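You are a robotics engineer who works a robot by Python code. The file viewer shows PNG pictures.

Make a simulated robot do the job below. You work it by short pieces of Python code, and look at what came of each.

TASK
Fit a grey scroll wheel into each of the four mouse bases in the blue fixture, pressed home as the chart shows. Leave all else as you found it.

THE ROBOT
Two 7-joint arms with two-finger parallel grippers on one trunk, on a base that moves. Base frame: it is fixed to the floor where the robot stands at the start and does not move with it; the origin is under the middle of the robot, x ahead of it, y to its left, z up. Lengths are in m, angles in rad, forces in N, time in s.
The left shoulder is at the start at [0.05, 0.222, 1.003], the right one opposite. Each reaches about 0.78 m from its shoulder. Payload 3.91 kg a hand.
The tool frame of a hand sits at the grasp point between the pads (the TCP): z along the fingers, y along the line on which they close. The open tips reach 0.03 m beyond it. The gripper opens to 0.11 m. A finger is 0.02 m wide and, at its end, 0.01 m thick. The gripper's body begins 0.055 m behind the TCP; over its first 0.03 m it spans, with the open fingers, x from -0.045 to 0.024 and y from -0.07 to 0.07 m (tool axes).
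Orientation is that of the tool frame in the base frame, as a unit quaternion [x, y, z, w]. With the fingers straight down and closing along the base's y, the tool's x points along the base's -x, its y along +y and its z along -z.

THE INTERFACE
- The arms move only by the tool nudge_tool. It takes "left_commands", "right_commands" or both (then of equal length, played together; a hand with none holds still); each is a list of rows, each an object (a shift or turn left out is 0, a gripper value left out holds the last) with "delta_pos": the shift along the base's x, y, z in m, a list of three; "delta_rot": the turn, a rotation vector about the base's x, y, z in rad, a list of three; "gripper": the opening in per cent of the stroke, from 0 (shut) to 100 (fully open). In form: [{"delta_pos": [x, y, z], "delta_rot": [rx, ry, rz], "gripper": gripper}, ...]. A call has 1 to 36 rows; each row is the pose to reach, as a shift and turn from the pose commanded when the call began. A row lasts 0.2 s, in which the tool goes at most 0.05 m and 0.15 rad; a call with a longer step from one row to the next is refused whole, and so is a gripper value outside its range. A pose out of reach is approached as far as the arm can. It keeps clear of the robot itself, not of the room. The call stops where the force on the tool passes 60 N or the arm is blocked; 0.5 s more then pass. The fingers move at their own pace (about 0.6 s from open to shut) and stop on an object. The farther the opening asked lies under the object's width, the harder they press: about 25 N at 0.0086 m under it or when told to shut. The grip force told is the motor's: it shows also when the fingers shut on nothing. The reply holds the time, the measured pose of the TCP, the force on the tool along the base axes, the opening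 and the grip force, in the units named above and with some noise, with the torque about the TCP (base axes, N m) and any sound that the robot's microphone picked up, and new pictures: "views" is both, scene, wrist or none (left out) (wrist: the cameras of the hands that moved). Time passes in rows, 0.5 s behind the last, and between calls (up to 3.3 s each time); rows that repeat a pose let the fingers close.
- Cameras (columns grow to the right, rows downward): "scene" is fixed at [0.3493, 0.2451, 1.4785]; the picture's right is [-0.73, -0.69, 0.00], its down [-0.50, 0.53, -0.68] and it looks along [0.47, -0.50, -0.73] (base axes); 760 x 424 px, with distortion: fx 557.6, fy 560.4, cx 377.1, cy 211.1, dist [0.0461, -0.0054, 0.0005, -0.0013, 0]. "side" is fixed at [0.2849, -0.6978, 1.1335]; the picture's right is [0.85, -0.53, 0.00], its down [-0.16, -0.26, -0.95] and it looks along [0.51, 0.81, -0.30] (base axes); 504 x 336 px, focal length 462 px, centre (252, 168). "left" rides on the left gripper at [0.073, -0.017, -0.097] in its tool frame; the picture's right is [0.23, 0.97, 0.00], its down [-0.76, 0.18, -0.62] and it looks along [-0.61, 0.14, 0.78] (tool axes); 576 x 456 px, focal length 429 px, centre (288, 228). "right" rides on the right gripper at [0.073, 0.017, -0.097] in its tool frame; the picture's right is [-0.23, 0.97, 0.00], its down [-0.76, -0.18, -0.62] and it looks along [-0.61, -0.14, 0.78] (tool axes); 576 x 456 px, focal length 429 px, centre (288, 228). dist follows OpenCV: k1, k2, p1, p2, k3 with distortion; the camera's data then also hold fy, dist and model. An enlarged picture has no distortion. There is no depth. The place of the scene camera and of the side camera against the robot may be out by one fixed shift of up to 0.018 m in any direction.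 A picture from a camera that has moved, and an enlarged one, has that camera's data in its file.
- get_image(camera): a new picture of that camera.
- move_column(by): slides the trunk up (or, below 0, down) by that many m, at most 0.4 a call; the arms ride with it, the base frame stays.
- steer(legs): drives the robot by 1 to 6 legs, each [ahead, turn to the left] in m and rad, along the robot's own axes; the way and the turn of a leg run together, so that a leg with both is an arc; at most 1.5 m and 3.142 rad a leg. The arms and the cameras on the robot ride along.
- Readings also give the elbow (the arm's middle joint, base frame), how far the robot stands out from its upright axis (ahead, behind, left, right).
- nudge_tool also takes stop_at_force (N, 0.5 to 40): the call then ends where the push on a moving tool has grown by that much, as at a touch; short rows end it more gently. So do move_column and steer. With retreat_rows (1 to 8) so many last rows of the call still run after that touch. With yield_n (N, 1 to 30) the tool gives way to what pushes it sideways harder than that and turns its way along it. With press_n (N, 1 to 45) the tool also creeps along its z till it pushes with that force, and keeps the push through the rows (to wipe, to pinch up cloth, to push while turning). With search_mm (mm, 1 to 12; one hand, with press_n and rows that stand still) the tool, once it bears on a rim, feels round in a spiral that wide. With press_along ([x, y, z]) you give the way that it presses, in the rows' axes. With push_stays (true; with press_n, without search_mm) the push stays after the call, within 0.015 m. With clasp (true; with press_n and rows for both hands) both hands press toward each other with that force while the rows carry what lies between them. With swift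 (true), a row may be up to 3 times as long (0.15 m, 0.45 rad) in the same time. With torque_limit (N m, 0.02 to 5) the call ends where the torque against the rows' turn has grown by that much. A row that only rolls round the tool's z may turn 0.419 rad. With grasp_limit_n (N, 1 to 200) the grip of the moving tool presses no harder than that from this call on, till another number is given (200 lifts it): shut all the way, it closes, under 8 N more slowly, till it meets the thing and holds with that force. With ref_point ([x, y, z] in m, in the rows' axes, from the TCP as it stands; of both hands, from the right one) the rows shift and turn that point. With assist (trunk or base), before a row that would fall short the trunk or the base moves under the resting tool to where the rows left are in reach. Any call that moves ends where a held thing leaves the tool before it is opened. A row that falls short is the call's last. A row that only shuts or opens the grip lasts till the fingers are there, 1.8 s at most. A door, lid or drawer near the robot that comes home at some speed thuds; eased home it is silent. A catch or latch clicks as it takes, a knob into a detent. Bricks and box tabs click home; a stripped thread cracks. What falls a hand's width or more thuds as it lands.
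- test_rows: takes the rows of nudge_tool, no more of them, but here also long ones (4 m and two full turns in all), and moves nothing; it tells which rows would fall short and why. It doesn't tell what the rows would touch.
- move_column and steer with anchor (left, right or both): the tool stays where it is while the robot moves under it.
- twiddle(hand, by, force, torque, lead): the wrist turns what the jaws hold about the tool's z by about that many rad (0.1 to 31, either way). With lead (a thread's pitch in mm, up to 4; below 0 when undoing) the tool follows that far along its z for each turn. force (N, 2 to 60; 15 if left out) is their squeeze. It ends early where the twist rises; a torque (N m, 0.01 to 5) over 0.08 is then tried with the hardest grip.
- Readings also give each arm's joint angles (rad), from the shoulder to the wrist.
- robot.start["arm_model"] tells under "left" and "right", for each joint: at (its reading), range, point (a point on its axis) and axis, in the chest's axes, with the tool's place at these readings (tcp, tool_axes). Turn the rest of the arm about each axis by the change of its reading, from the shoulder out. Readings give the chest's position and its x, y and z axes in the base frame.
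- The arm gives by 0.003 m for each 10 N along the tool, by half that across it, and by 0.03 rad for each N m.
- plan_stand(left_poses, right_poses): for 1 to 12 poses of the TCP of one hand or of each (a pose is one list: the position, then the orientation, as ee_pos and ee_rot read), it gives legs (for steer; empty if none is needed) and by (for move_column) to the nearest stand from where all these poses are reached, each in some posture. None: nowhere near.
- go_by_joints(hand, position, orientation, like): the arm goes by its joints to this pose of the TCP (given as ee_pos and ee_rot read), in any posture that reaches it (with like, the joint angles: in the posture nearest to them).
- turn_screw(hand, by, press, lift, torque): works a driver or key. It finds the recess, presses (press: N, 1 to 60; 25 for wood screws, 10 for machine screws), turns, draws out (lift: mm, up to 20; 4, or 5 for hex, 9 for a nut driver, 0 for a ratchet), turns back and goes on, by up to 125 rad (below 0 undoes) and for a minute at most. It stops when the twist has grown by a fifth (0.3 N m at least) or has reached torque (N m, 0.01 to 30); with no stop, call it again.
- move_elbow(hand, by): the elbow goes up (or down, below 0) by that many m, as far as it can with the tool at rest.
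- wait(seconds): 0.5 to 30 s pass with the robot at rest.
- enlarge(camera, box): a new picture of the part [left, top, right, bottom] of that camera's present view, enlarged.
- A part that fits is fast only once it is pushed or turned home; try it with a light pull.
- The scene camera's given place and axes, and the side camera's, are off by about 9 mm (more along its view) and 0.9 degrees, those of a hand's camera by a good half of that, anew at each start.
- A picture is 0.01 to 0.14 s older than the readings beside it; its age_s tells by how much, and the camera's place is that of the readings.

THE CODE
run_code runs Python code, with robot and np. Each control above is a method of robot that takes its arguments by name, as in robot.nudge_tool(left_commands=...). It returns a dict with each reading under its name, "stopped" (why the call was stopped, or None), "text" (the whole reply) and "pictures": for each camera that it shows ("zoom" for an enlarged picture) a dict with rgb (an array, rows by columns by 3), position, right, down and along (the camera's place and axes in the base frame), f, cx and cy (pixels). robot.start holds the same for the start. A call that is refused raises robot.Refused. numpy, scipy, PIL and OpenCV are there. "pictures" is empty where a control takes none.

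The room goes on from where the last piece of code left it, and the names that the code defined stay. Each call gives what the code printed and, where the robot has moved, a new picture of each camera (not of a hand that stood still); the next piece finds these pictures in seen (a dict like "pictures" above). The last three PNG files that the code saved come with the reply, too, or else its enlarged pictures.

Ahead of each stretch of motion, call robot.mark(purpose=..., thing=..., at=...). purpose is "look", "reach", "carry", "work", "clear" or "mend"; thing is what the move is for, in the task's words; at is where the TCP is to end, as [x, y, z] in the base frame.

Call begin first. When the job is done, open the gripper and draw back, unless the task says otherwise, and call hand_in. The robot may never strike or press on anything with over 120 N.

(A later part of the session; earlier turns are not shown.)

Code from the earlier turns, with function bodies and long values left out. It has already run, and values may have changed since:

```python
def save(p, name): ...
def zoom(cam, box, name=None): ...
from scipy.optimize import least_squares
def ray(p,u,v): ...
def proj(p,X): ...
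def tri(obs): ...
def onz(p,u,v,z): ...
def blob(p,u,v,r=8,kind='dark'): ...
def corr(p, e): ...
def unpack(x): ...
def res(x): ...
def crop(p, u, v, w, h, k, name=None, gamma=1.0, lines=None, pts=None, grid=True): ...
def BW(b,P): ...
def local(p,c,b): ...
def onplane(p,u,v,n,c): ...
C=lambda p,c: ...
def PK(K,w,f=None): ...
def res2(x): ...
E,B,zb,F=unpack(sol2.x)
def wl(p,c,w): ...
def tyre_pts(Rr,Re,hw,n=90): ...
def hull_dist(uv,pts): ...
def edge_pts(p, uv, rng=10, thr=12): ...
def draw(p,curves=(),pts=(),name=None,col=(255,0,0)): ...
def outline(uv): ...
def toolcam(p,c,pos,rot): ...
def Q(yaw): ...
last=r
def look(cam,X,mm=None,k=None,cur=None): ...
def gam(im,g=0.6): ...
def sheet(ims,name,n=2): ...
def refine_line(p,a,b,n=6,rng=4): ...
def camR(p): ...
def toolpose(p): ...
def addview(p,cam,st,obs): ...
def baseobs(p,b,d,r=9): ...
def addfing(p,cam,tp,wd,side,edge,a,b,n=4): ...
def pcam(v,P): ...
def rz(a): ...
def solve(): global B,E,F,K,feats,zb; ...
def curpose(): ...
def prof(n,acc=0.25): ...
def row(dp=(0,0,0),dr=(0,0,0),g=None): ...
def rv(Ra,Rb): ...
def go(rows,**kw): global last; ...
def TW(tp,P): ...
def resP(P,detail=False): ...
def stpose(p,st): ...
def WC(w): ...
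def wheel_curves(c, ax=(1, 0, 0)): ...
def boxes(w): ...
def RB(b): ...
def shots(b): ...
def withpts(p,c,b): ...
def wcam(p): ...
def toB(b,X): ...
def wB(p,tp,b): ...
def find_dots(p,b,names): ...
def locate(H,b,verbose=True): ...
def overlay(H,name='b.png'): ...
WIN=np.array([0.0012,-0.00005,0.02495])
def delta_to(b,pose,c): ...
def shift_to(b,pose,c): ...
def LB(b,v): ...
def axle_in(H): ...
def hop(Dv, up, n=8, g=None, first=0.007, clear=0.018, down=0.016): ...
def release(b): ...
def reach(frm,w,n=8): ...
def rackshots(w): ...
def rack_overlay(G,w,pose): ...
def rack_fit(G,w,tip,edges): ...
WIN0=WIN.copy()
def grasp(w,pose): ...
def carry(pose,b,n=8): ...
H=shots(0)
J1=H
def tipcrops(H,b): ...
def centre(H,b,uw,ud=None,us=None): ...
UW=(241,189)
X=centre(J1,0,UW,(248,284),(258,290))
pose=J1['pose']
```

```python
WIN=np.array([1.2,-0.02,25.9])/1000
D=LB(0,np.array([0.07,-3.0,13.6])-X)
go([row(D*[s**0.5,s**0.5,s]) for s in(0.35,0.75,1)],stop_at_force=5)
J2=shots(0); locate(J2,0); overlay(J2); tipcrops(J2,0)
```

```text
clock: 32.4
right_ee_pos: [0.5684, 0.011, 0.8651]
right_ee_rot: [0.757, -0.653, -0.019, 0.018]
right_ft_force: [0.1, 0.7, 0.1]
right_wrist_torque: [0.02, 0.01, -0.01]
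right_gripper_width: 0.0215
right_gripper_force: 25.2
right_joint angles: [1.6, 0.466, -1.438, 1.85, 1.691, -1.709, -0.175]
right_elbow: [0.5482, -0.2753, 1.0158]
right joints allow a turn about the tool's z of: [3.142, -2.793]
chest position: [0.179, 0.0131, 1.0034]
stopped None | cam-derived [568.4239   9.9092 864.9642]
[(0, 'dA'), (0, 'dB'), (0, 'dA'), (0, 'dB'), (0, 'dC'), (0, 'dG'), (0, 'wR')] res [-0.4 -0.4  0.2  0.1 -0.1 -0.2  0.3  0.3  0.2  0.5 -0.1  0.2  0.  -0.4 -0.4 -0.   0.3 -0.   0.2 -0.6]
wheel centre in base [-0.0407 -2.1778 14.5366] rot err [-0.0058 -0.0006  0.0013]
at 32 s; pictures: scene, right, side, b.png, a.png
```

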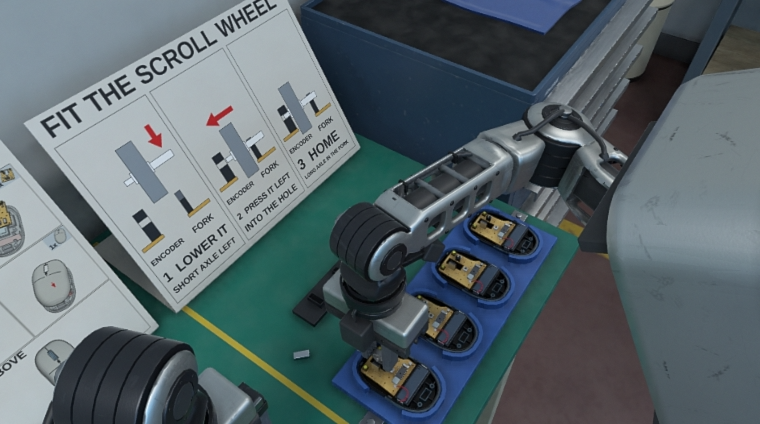

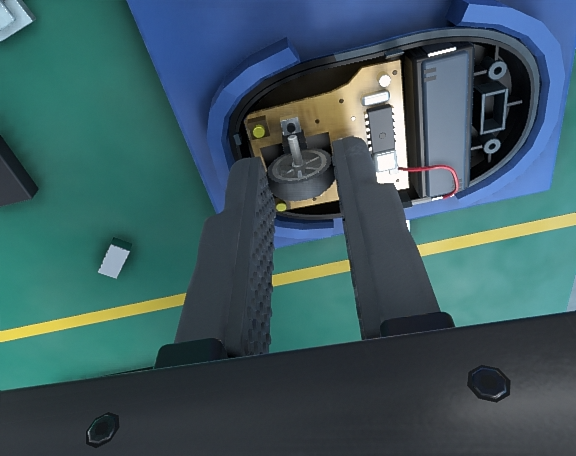

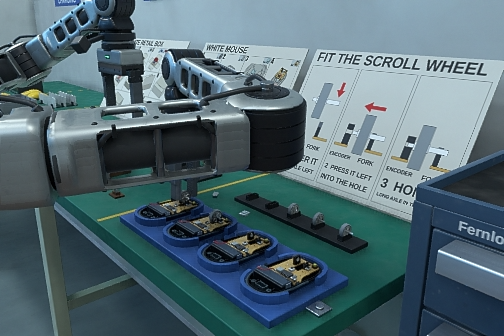

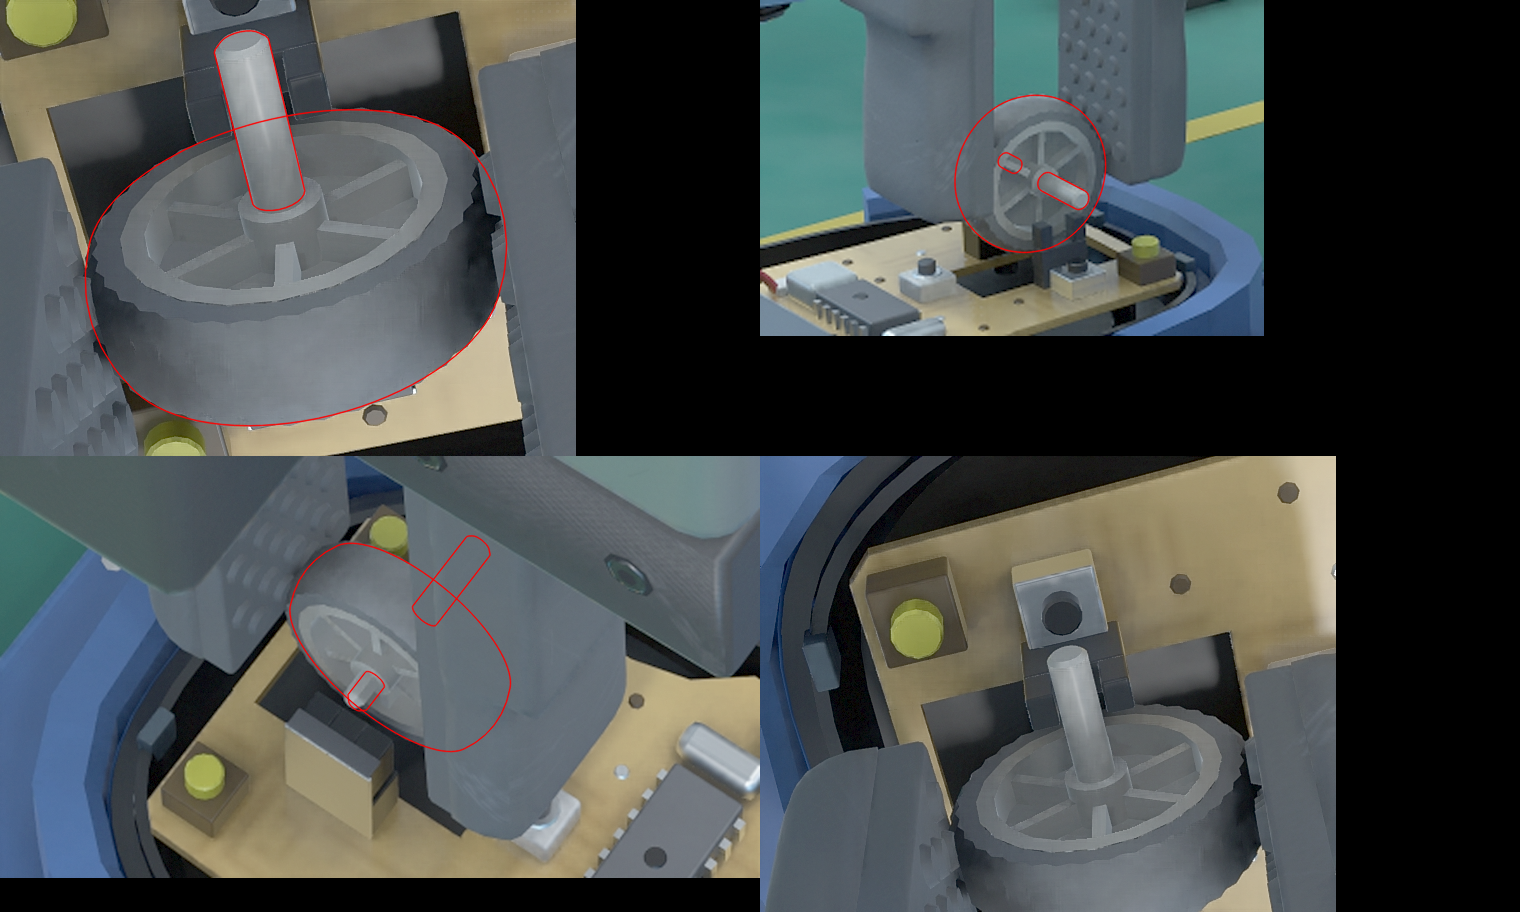

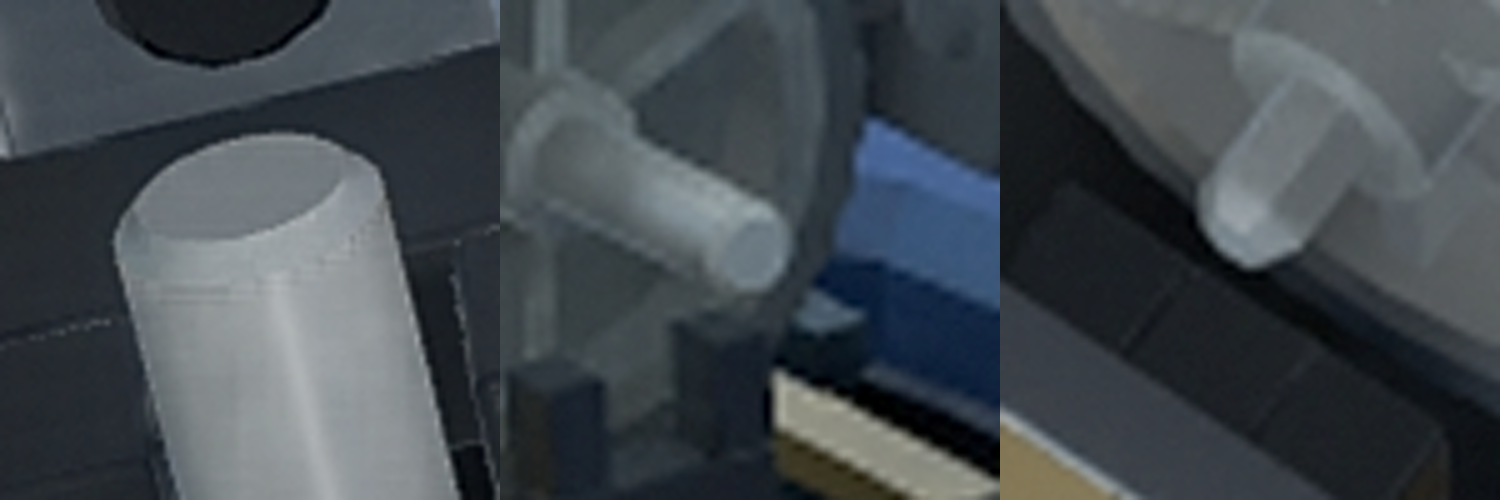

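```python
X=centre(J2,0,UW,(257,251),(240,244))
D=LB(0,np.array([0.07,-3.05,13.0])-X);print(D*1000)
go([row(D*[1,1,0.5]),row(D)],stop_at_force=4)
J3=shots(0); locate(J3,0); tipcrops(J3,0)
```

```text
pair (array([-0.012 , -2.3687, 14.6204]), [0.048, 0.048])
 pair (array([ 0.148 , -2.1436, 14.3696]), [0.1915, 0.1915])
centre [ 0.1503 -2.1482 14.4583] [0.2105, 0.0461, 0.1797] in tool [ 1.1706 -0.2148 25.9683] axis [-0.0013 -1.     -0.0058]
[ 0.0534 -0.9038 -1.4583]
clock: 33.1
right_ee_pos: [0.5665, 0.0086, 0.8623]
right_ee_rot: [0.757, -0.653, -0.02, 0.018]
right_ft_force: [0.5, 0.9, -0.3]
right_wrist_torque: [0.0, 0.02, -0.01]
right_gripper_width: 0.0215
right_gripper_force: 25.3
right_joint angles: [1.597, 0.471, -1.438, 1.855, 1.689, -1.705, -0.175]
right_elbow: [0.5486, -0.2742, 1.0161]
right joints allow a turn about the tool's z of: [3.142, -2.793]
chest position: [0.179, 0.0131, 1.0034]
stopped None | cam-derived [567.8704   8.8965 864.3323]
[(0, 'dA'), (0, 'dB'), (0, 'wL'), (0, 'dA'), (0, 'dB'), (0, 'dC'), (0, 'wL'), (0, 'wR')] res [-0.6  0.2 -0.2  0.4  0.3 -0.4 -0.6  0.  -0.   0.2  0.4 -0.   0.6 -0.3  0.4 -0.3 -0.1 -0.1 -0.5 -0.3  0.1  0.6]
wheel centre in base [-0.4945 -3.3234 12.7624] rot err [-0.0065 -0.0015  0.0031]
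at 33 s; pictures: scene, side, a.png
```

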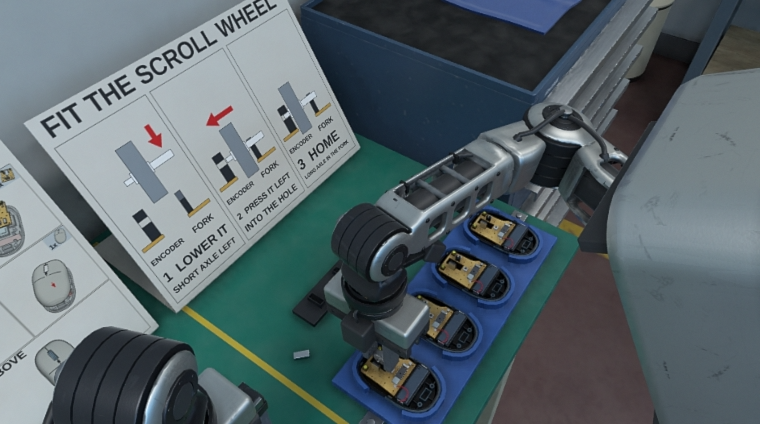

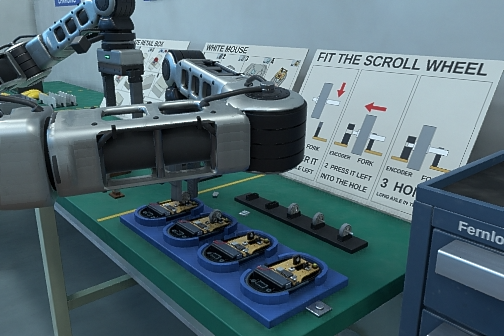

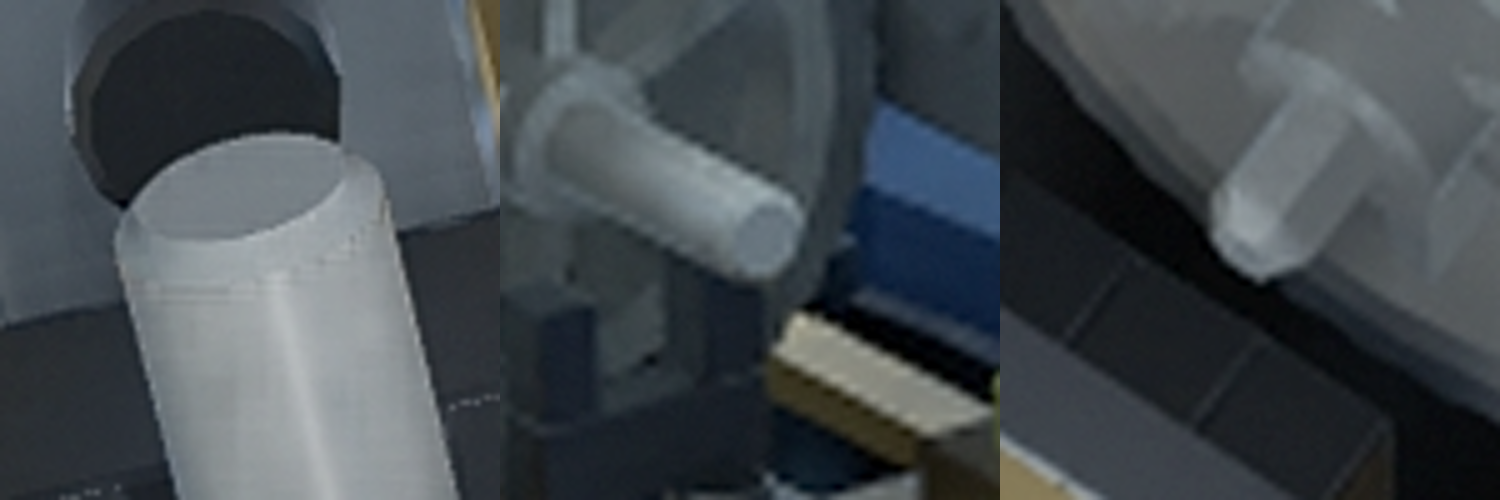

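```python
X=centre(J3,0,UW,(267,237),(248,257))
D=LB(0,np.array([0.0,-3.15,7.5])-X);print(D*1000)
go([row(D*[min(1,s*2),min(1,s*2),s]) for s in(0.3,0.6,0.85,1)],stop_at_force=4)
J4=shots(0); locate(J4,0); overlay(J4); tipcrops(J4,0)
```

```text
pair (array([-0.4192, -3.8162, 13.3197]), [0.1424, 0.1424])
 pair (array([-0.4173, -3.2357, 12.3968]), [0.0646, 0.0646])
centre [-0.3188 -3.3182 12.8534] [0.2333, 0.3851, 0.2941] in tool [ 1.1937 -0.1905 25.7997] axis [-0.0031 -1.     -0.0065]
[ 0.2906  0.2133 -5.3534]
clock: 34.6
right_ee_pos: [0.5687, 0.0093, 0.8601]
right_ee_rot: [0.757, -0.653, -0.02, 0.018]
right_ft_force: [-0.2, 0.2, 0.9]
right_wrist_torque: [-0.03, 0.01, -0.02]
right_gripper_width: 0.0215
right_gripper_force: 24.7
right_joint angles: [1.593, 0.469, -1.442, 1.85, 1.682, -1.703, -0.178]
right_elbow: [0.5467, -0.2738, 1.0134]
right joints allow a turn about the tool's z of: [3.142, -2.793]
chest position: [0.179, 0.0131, 1.0034]
stopped in row 4 (right hand): the force on the tool changed by as much as was asked; the commanded pose now lies on the row's line, as far along as the tool got
stopped stopped in row 4 (right hand): the force on the tool changed by as much as was asked; the commanded pose now lies on the row's line, as far along as the tool got | cam-derived [568.8135  10.5628 861.8041]
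[(0, 'dA'), (0, 'dB'), (0, 'dA'), (0, 'dB'), (0, 'dC'), (0, 'dG'), (0, 'wR')] res [-0.3  0.1  0.2  0.3 -0.2 -0.2  0.1  0.1  0.1  0.2  0.1 -0.1  0.1 -0.7  0.  -0.9 -0.3 -0.2 -0.   0. ]
wheel centre in base [ 0.8152 -2.9989 10.4948] rot err [-0.0064 -0.0029  0.0025]
at 35 s; pictures: scene, side, b.png, a.png
```

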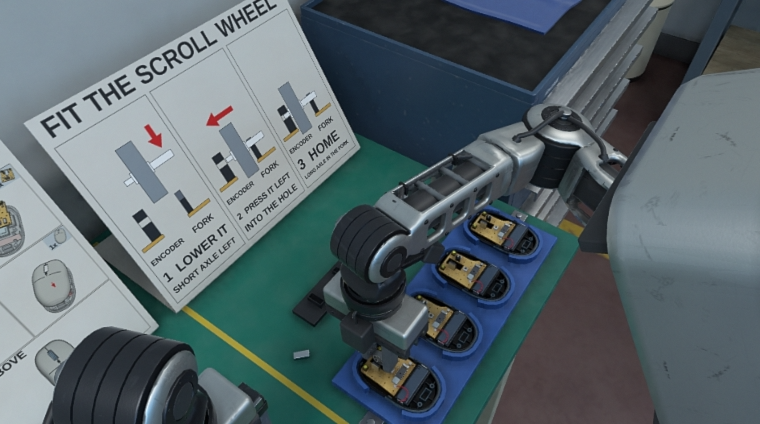

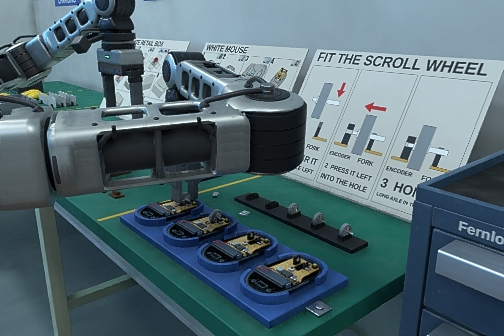

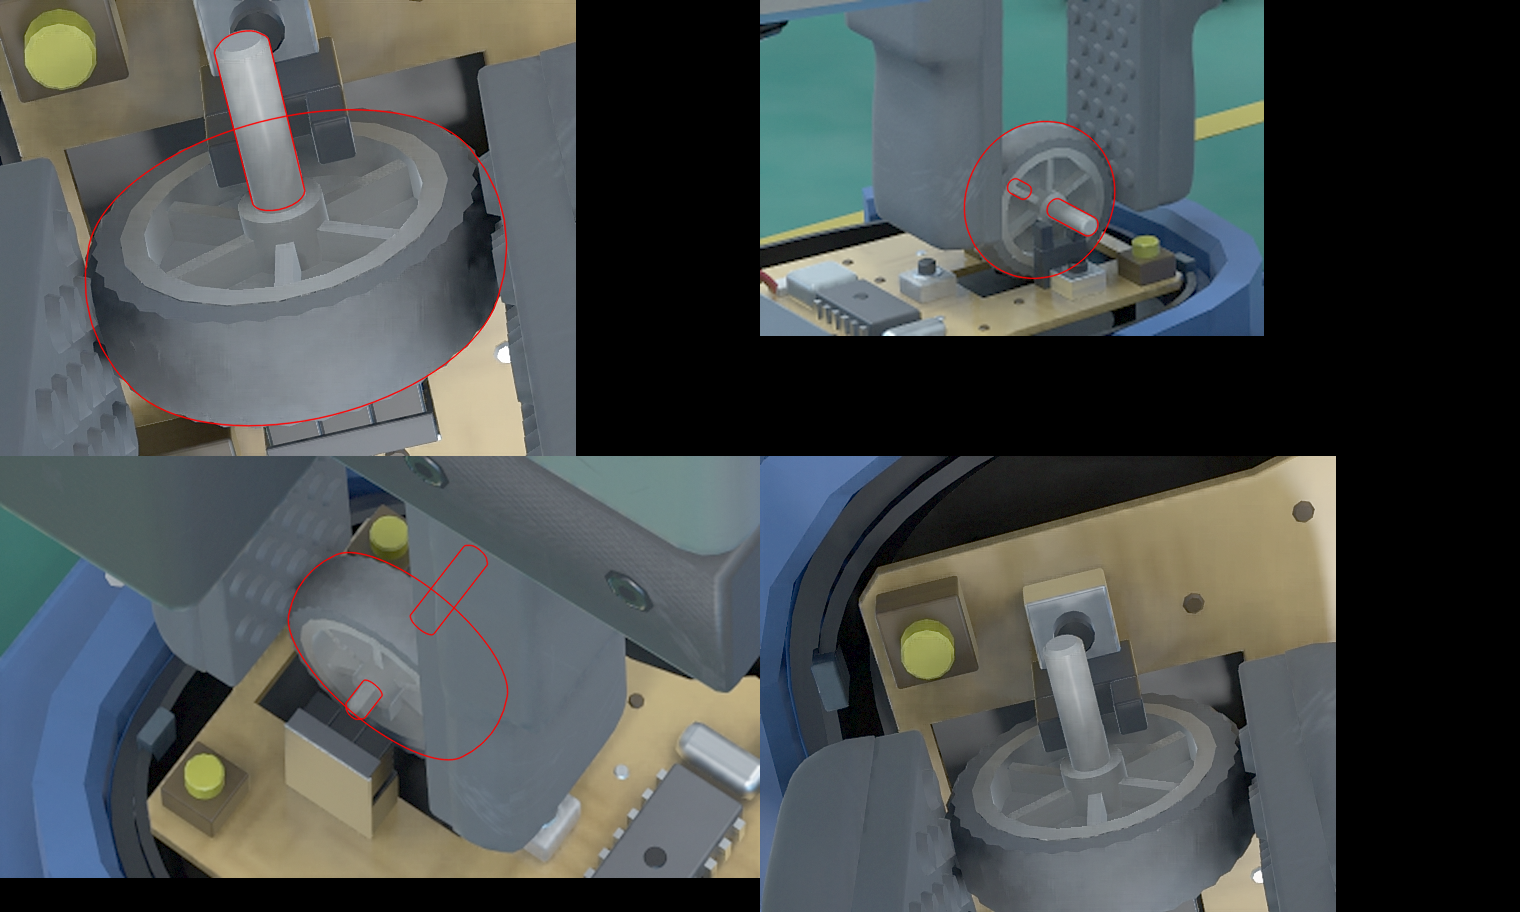

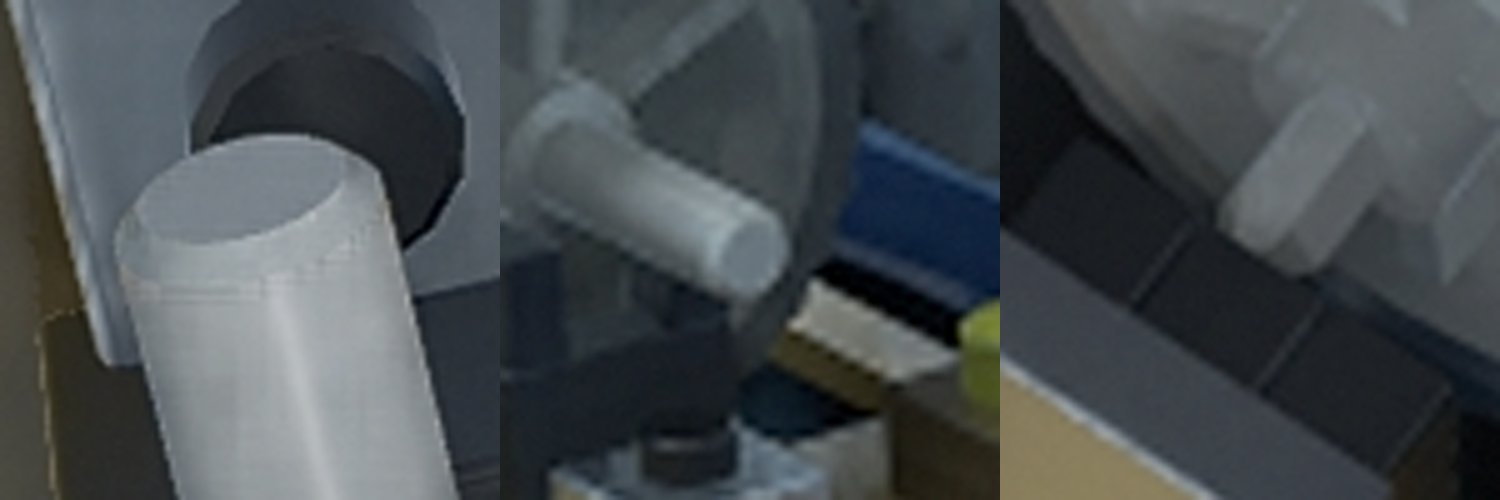

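```python
X=centre(J4,0,(240,190),(257,257))
go([row(LB(0,v)) for v in([-0.65,0,0.0],[-0.7,0,-0.9],[-0.7,0,-2.1],[-0.7,0,7.5-X[2]])],stop_at_force=4)
J5=shots(0); locate(J5,0); overlay(J5); tipcrops(J5,0)
```

```text
pair (array([ 0.8588, -3.1041, 10.4305]), [0.0416, 0.0416])
centre [ 0.8588 -3.1041 10.4305] [0.0416, 0.0416] in tool [ 1.3055 -0.0673 25.9611] axis [-0.0026 -1.     -0.0064]
clock: 36.1
right_ee_pos: [0.5681, 0.0106, 0.8601]
right_ee_rot: [0.757, -0.653, -0.02, 0.019]
right_ft_force: [0.3, -0.1, -0.5]
right_wrist_torque: [0.01, -0.03, 0.03]
right_gripper_width: 0.0215
right_gripper_force: 25.3
right_joint angles: [1.59, 0.469, -1.442, 1.85, 1.681, -1.702, -0.176]
right_elbow: [0.55, -0.2725, 1.0152]
right joints allow a turn about the tool's z of: [3.142, -2.793]
chest position: [0.179, 0.0131, 1.0033]
stopped in row 4 (right hand): the force on the tool changed by as much as was asked; the commanded pose now lies on the row's line, as far along as the tool got
stopped stopped in row 4 (right hand): the force on the tool changed by as much as was asked; the commanded pose now lies on the row's line, as far along as the tool got | cam-derived [567.5588   8.9135 860.7661]
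[(0, 'dA'), (0, 'dB'), (0, 'dA'), (0, 'dB'), (0, 'dC'), (0, 'dG'), (0, 'wR')] res [-0.5 -0.3  0.3  0.3  0.  -0.2  0.2  0.1  0.1  0.3 -0.4  0.3  0.2 -0.7  0.7  0.2 -0.3 -0.1  0.  -0.8]
wheel centre in base [ 0.5871 -2.8996  9.4301] rot err [-0.0062 -0.0031  0.0032]
at 36 s; pictures: scene, side, b.png, a.png
```

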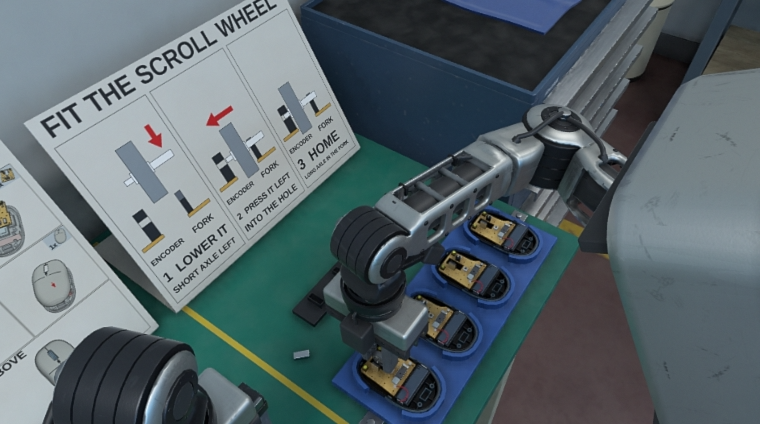

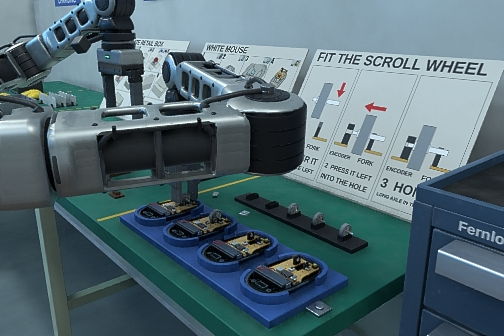

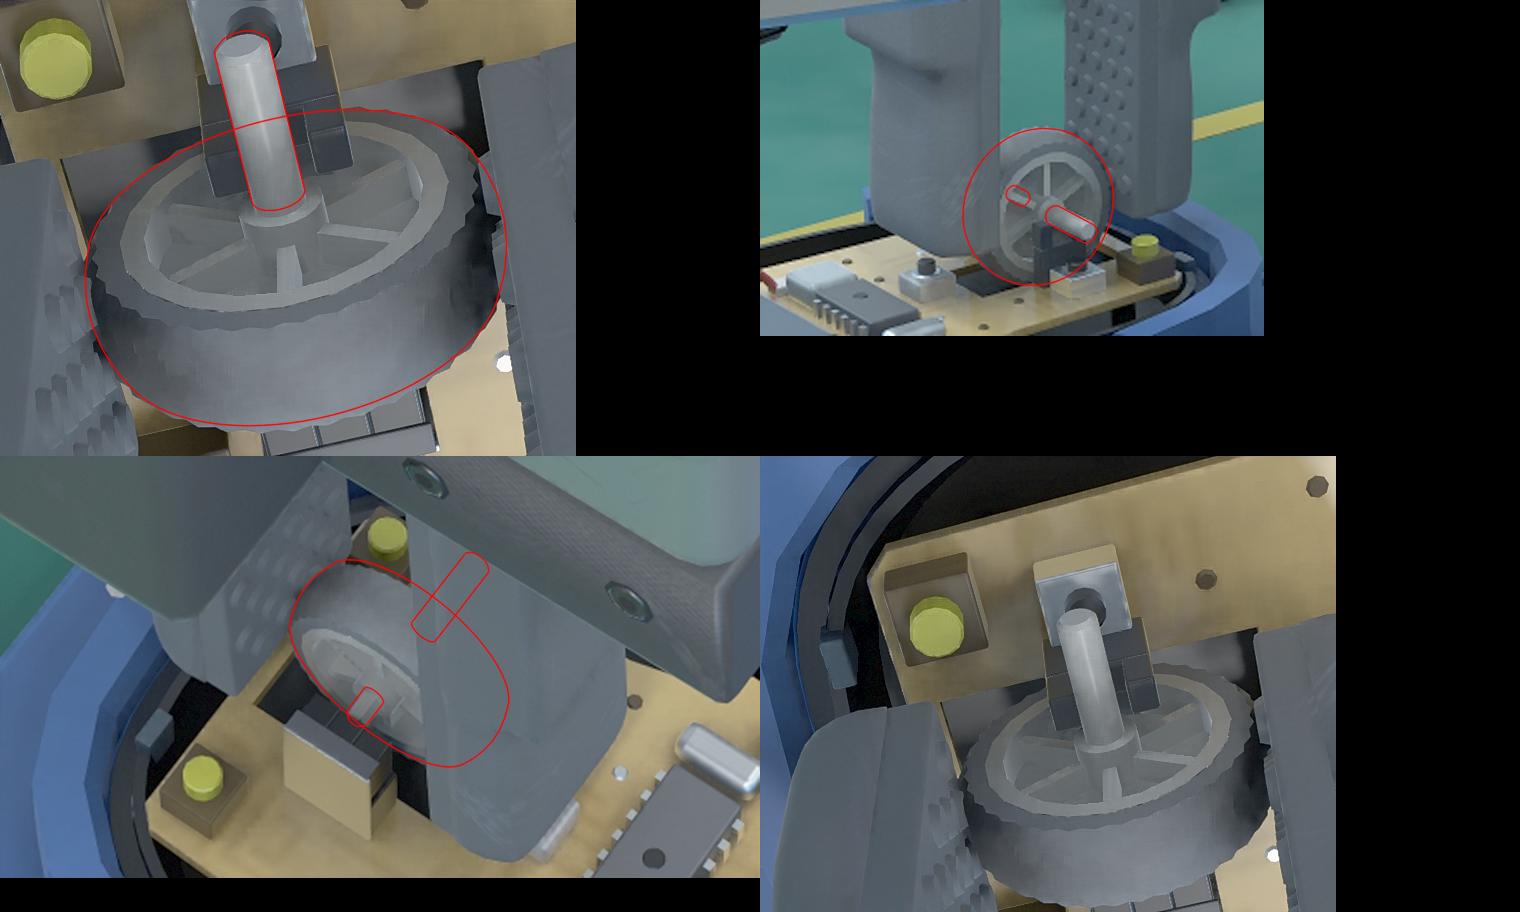

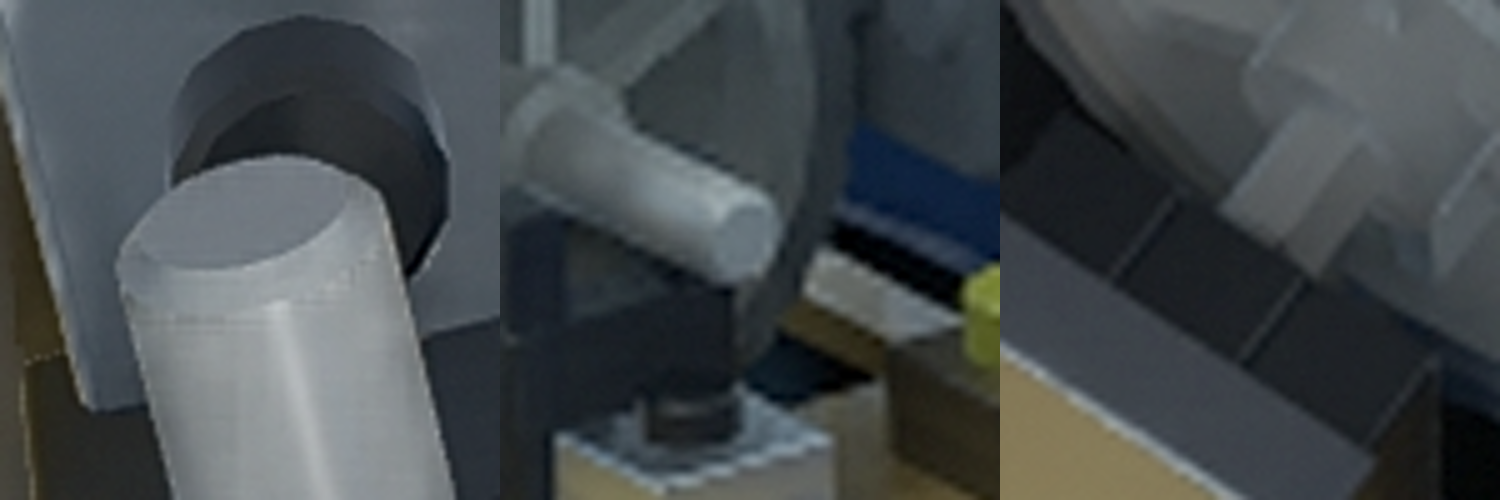

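```python
def inhand(H,uw,th0=0):
    q=wcam(H['w']); qc=wcam(H['cw']); c0=WIN*1000
    axf=lambda x:np.array([np.cos(x[3]),x[4],-np.sin(x[3])])
    x=np.r_[c0,th0,0]
    for it in range(2):
        uv=proj(q,wheel_curves(x[:3],axf(x))[0]); V=outline(uv); pts=[]
        for i in range(len(V)):
            a,b_=V[i],V[(i+1)%len(V)]; m=(a+b_)/2; t=(b_-a)/np.linalg.norm(b_-a)
            if 140<m[0]<470 and not(190<m[0]<360 and m[1]<200): pts.append(refine_line(H['w'],m-t*0.01,m+t*0.01,1,rng=(7,4)[it])[0])
        pts=np.array(pts)
        f=lambda x:np.r_[hull_dist(proj(q,wheel_curves(x[:3],axf(x))[0]),pts)/1.5,(proj(qc,x[:3]+13.45*axf(x))-uw)/2,(x[2]-c0[2])/0.15]
        x=least_squares(f,x,loss='soft_l1',x_scale=[1,1,1,.1,.1]).x
    print('in hand',x)
    return x,draw(dict(rgb=gam(H['w']['rgb'])),[outline(proj(q,c)) for c in wheel_curves(x[:3],axf(x))[:2]],pts)
xa,ia=inhand(J3,UW); xb,ib=inhand(J5,(242,213),0.04); sheet([ia,ib],'a.png')
```

```text
in hand [ 1.2908 -0.0065 25.7373  0.0016 -0.0003]
in hand [ 1.2644 -0.0221 25.5675  0.0261  0.0011]
at 36 s; pictures: a.png
```

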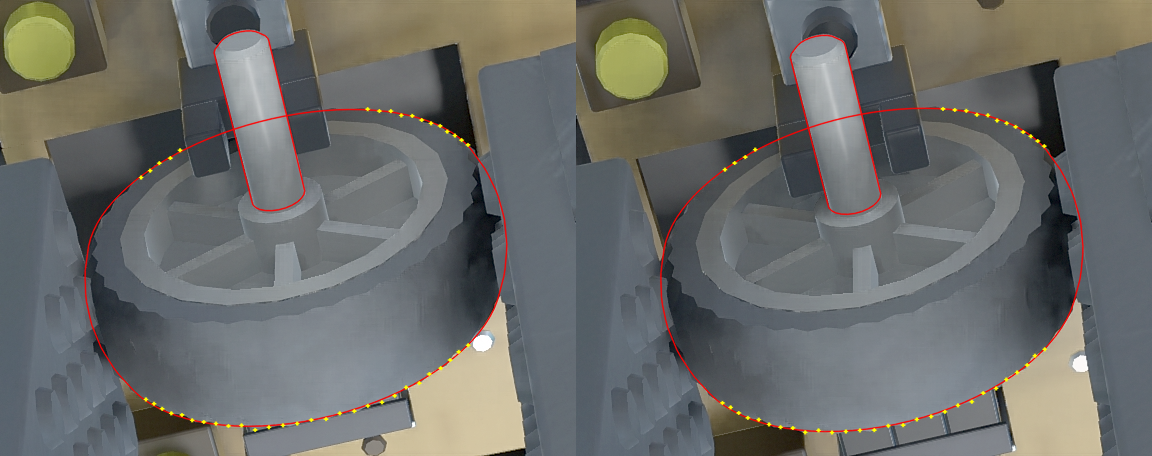

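```python
WIN=np.array([1.26,-0.02,25.62])/1000
go([row(LB(0,v)) for v in([-0.7,0,0.0],[-0.85,0,-0.7],[-0.85,0,-1.5],[-0.85,0,-2.1])],stop_at_force=4)
J6=shots(0); locate(J6,0); overlay(J6); tipcrops(J6,0)
```

```text
clock: 37.6
right_ee_pos: [0.5662, 0.0099, 0.8615]
right_ee_rot: [0.757, -0.653, -0.02, 0.019]
right_ft_force: [-0.5, -0.3, 1.9]
right_wrist_torque: [0.01, 0.03, 0.03]
right_gripper_width: 0.0215
right_gripper_force: 25.1
right_joint angles: [1.59, 0.471, -1.44, 1.857, 1.682, -1.703, -0.173]
right_elbow: [0.5478, -0.2742, 1.0117]
right joints allow a turn about the tool's z of: [3.142, -2.793]
chest position: [0.1789, 0.0131, 1.0034]
stopped in row 4 (right hand): the force on the tool changed by as much as was asked; the commanded pose now lies on the row's line, as far along as the tool got
stopped stopped in row 4 (right hand): the force on the tool changed by as much as was asked; the commanded pose now lies on the row's line, as far along as the tool got | cam-derived [566.2244   9.5977 860.5092]
[(0, 'dA'), (0, 'dB'), (0, 'wL'), (0, 'dA'), (0, 'dB'), (0, 'dC'), (0, 'wL'), (0, 'wR')] res [-0.7 -0.   0.1  0.3 -0.1 -0.3 -0.4 -0.   0.   0.1  1.3  0.3 -0.1 -0.5  0.4 -0.   0.7 -0.4  0.2 -0.5  0.1 -0.6]
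wheel centre in base [-0.7178 -3.0672 10.225 ] rot err [-0.0071 -0.0009  0.0036]
at 38 s; pictures: scene, side, b.png, a.png
```

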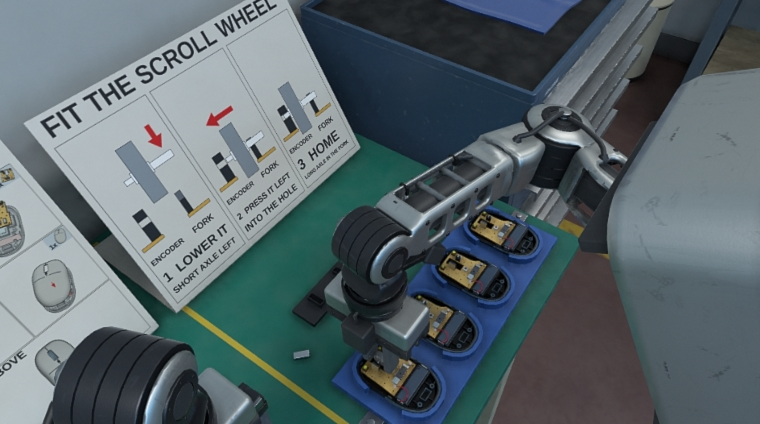

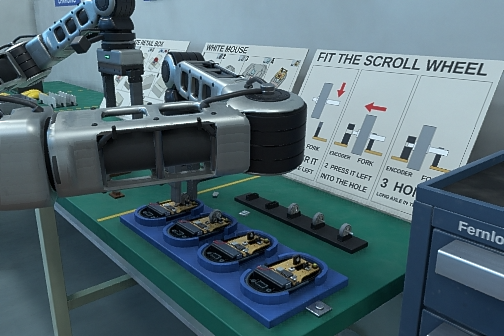

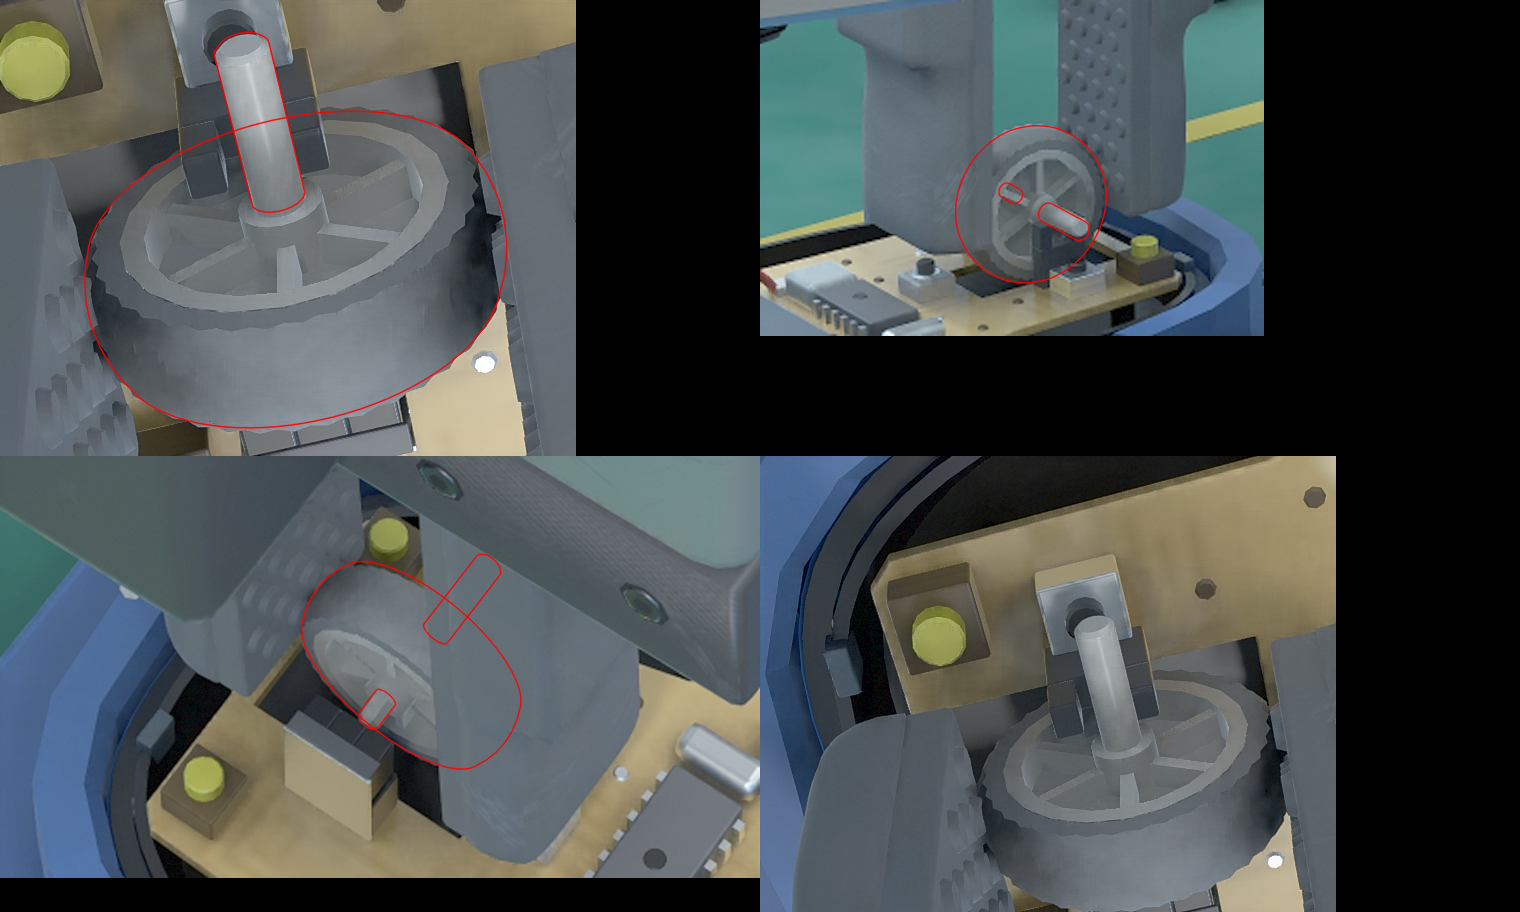

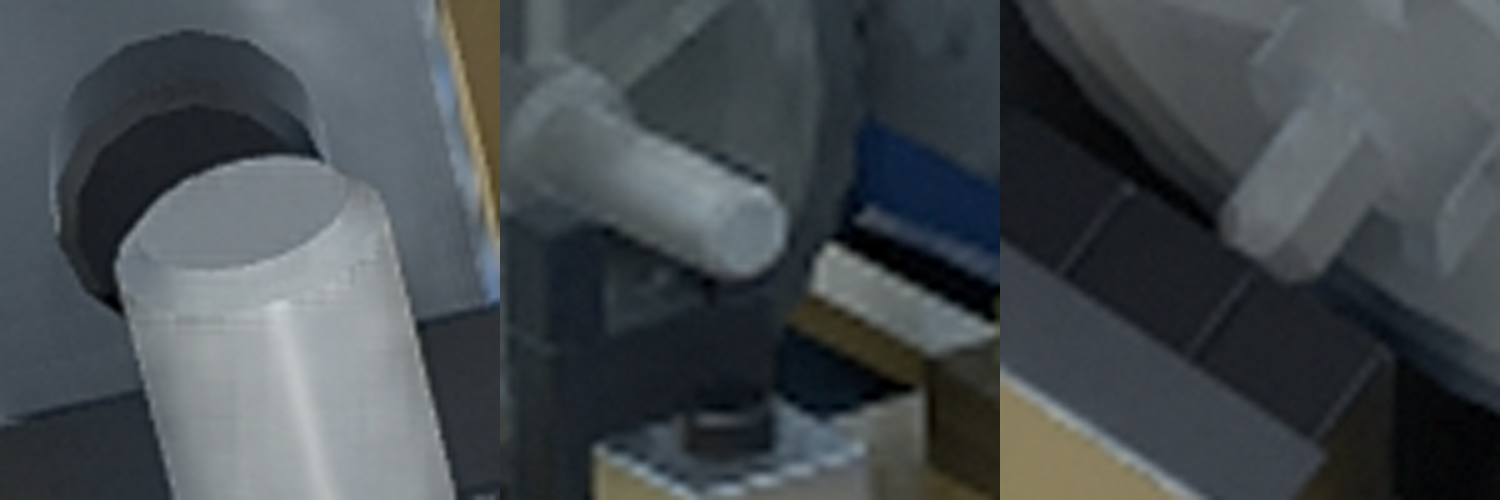

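```python
robot.mark(purpose='mend',thing='grey scroll wheel',at=[float(v) for v in BW(0,[0.1,-3.1,7.5])-RB(0)@WIN])
go([row(LB(0,v)) for v in([0.3,0,-0.25],[0.55,0,-0.7],[0.65,0,-1.4],[0.65,0,-2.15])],stop_at_force=3.5)
J7=shots(0); locate(J7,0); overlay(J7); tipcrops(J7,0)
```

```text
clock: 38.6
right_ee_pos: [0.5662, 0.0099, 0.8613]
right_ee_rot: [0.757, -0.653, -0.019, 0.018]
right_ft_force: [0.9, -0.8, 4.0]
right_wrist_torque: [-0.03, 0.01, -0.02]
right_gripper_width: 0.0215
right_gripper_force: 25.2
right_joint angles: [1.59, 0.469, -1.44, 1.857, 1.681, -1.703, -0.173]
right_elbow: [0.5478, -0.2742, 1.0117]
right joints allow a turn about the tool's z of: [3.142, -2.793]
chest position: [0.1788, 0.0131, 1.0034]
stopped None | cam-derived [566.2655   9.6823 860.2978]
[(0, 'dA'), (0, 'dB'), (0, 'wL'), (0, 'dA'), (0, 'dB'), (0, 'dC'), (0, 'wL'), (0, 'wR')] res [-0.6 -0.   0.3  0.2 -0.4 -0.3 -0.4  0.1 -0.   0.2  1.2  0.2 -0.2 -0.6  0.5  0.1  0.6 -0.5  0.3 -0.5  0.1 -1.1]
wheel centre in base [-0.7102 -3.0558 10.1381] rot err [-0.0068 -0.0003  0.004 ]
at 39 s; pictures: scene, side, b.png, a.png
```

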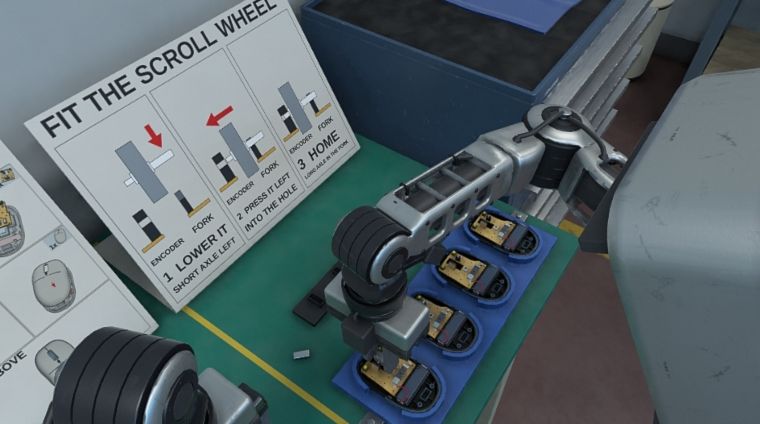

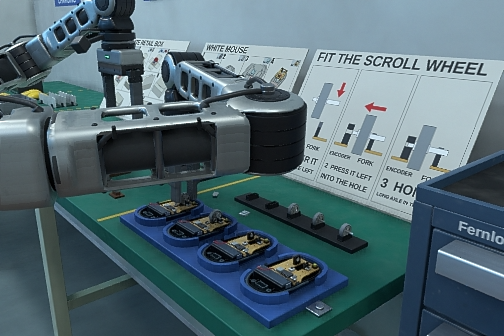

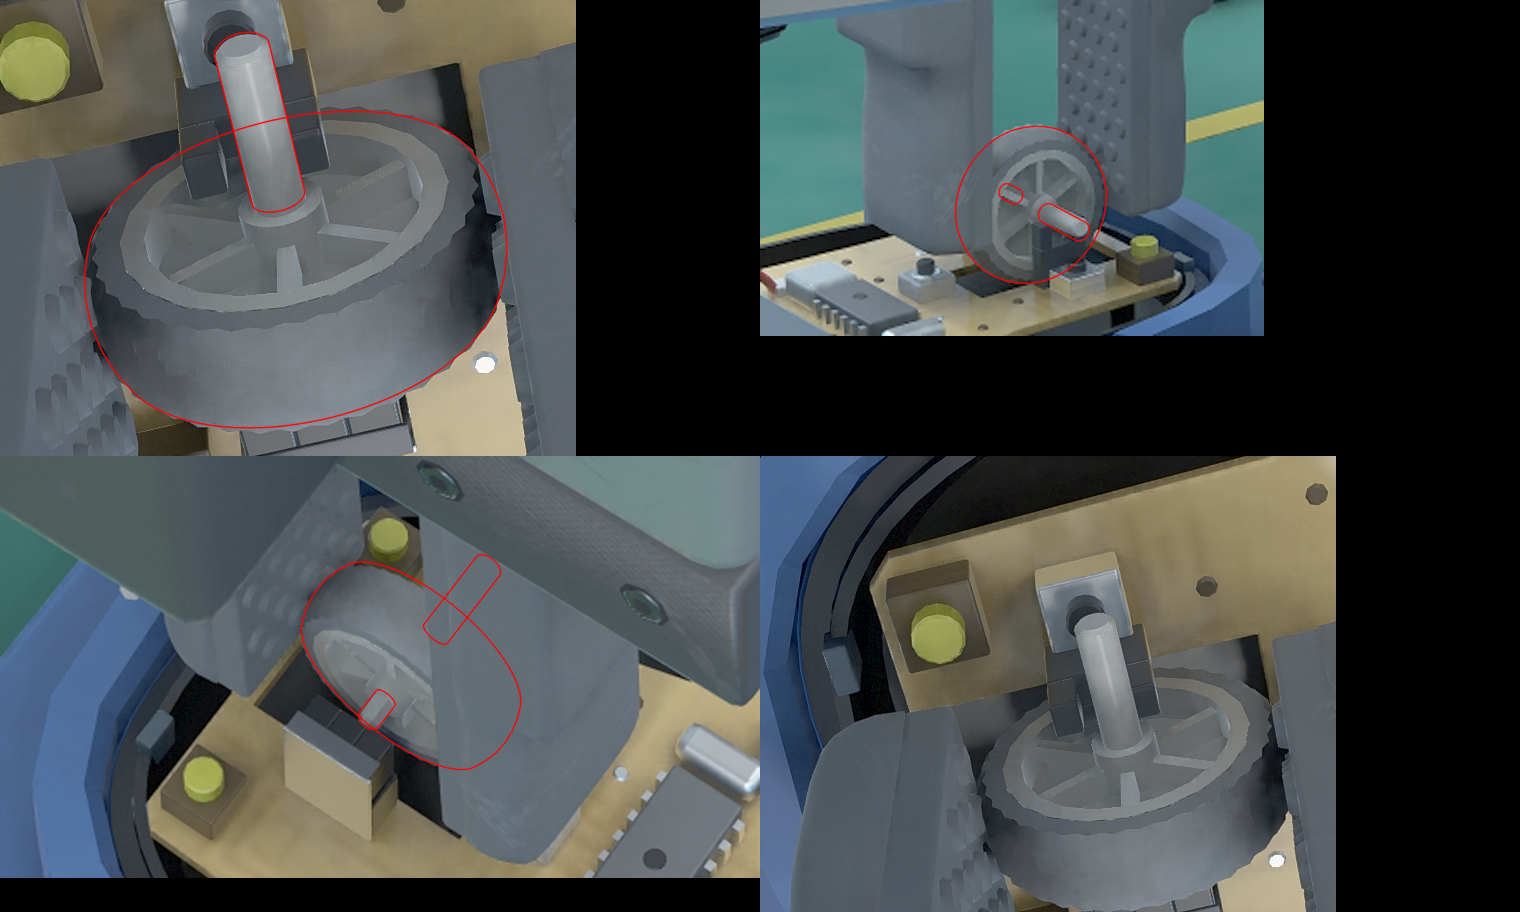

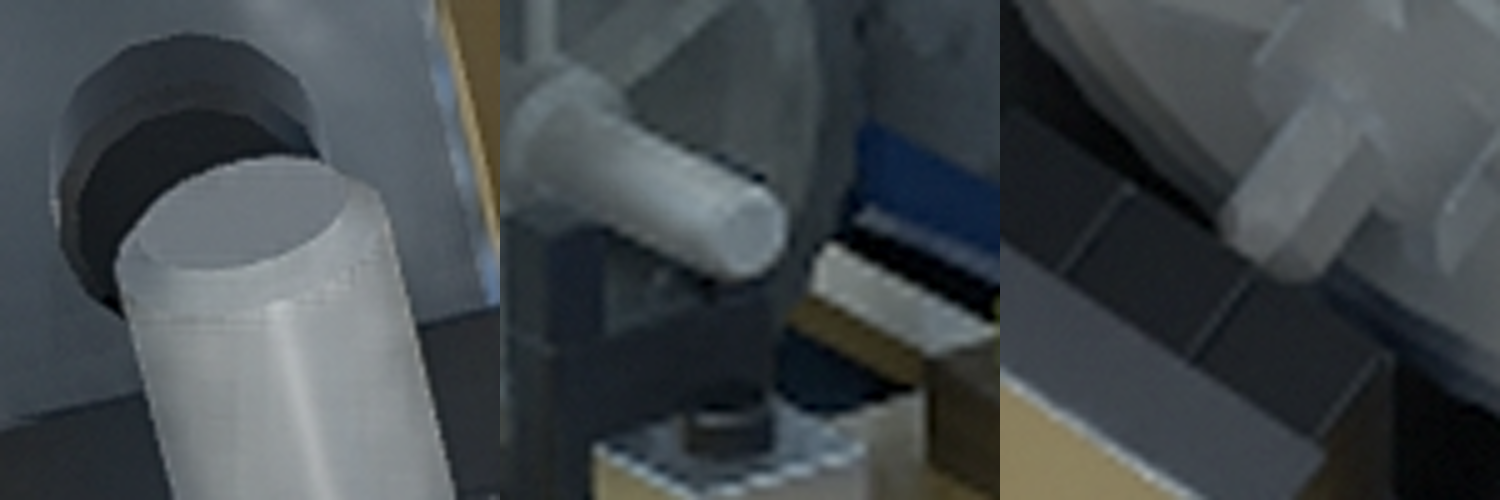

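```python
go([row(LB(0,v)) for v in([0.3,-0.05,0.05],[0.6,-0.1,0.1],[0.8,-0.15,0.1])])
J8=shots(0); locate(J8,0); overlay(J8); tipcrops(J8,0)
```

```text
clock: 39.7
right_ee_pos: [0.5684, 0.0095, 0.8587]
right_ee_rot: [0.757, -0.653, -0.019, 0.019]
right_ft_force: [0.2, 0.0, -0.5]
right_wrist_torque: [0.02, 0.0, 0.0]
right_gripper_width: 0.0215
right_gripper_force: 25.1
right_joint angles: [1.587, 0.469, -1.442, 1.852, 1.677, -1.702, -0.176]
right_elbow: [0.5476, -0.2749, 1.0111]
right joints allow a turn about the tool's z of: [3.142, -2.793]
chest position: [0.1791, 0.0131, 1.0033]
stopped None | cam-derived [567.8053   8.8057 859.2075]
[(0, 'dA'), (0, 'dB'), (0, 'dA'), (0, 'dB'), (0, 'dC'), (0, 'dG'), (0, 'wR')] res [-0.2 -0.4  0.2  0.3 -0.1 -0.4  0.1 -0.   0.2  0.6 -0.2  0.4  0.  -0.4  0.4  0.1 -0.1 -0.   0.2 -1.2]
wheel centre in base [ 0.3434 -3.2855  8.4923] rot err [-0.0042 -0.0041  0.0036]
at 40 s; pictures: scene, side, b.png, a.png
```

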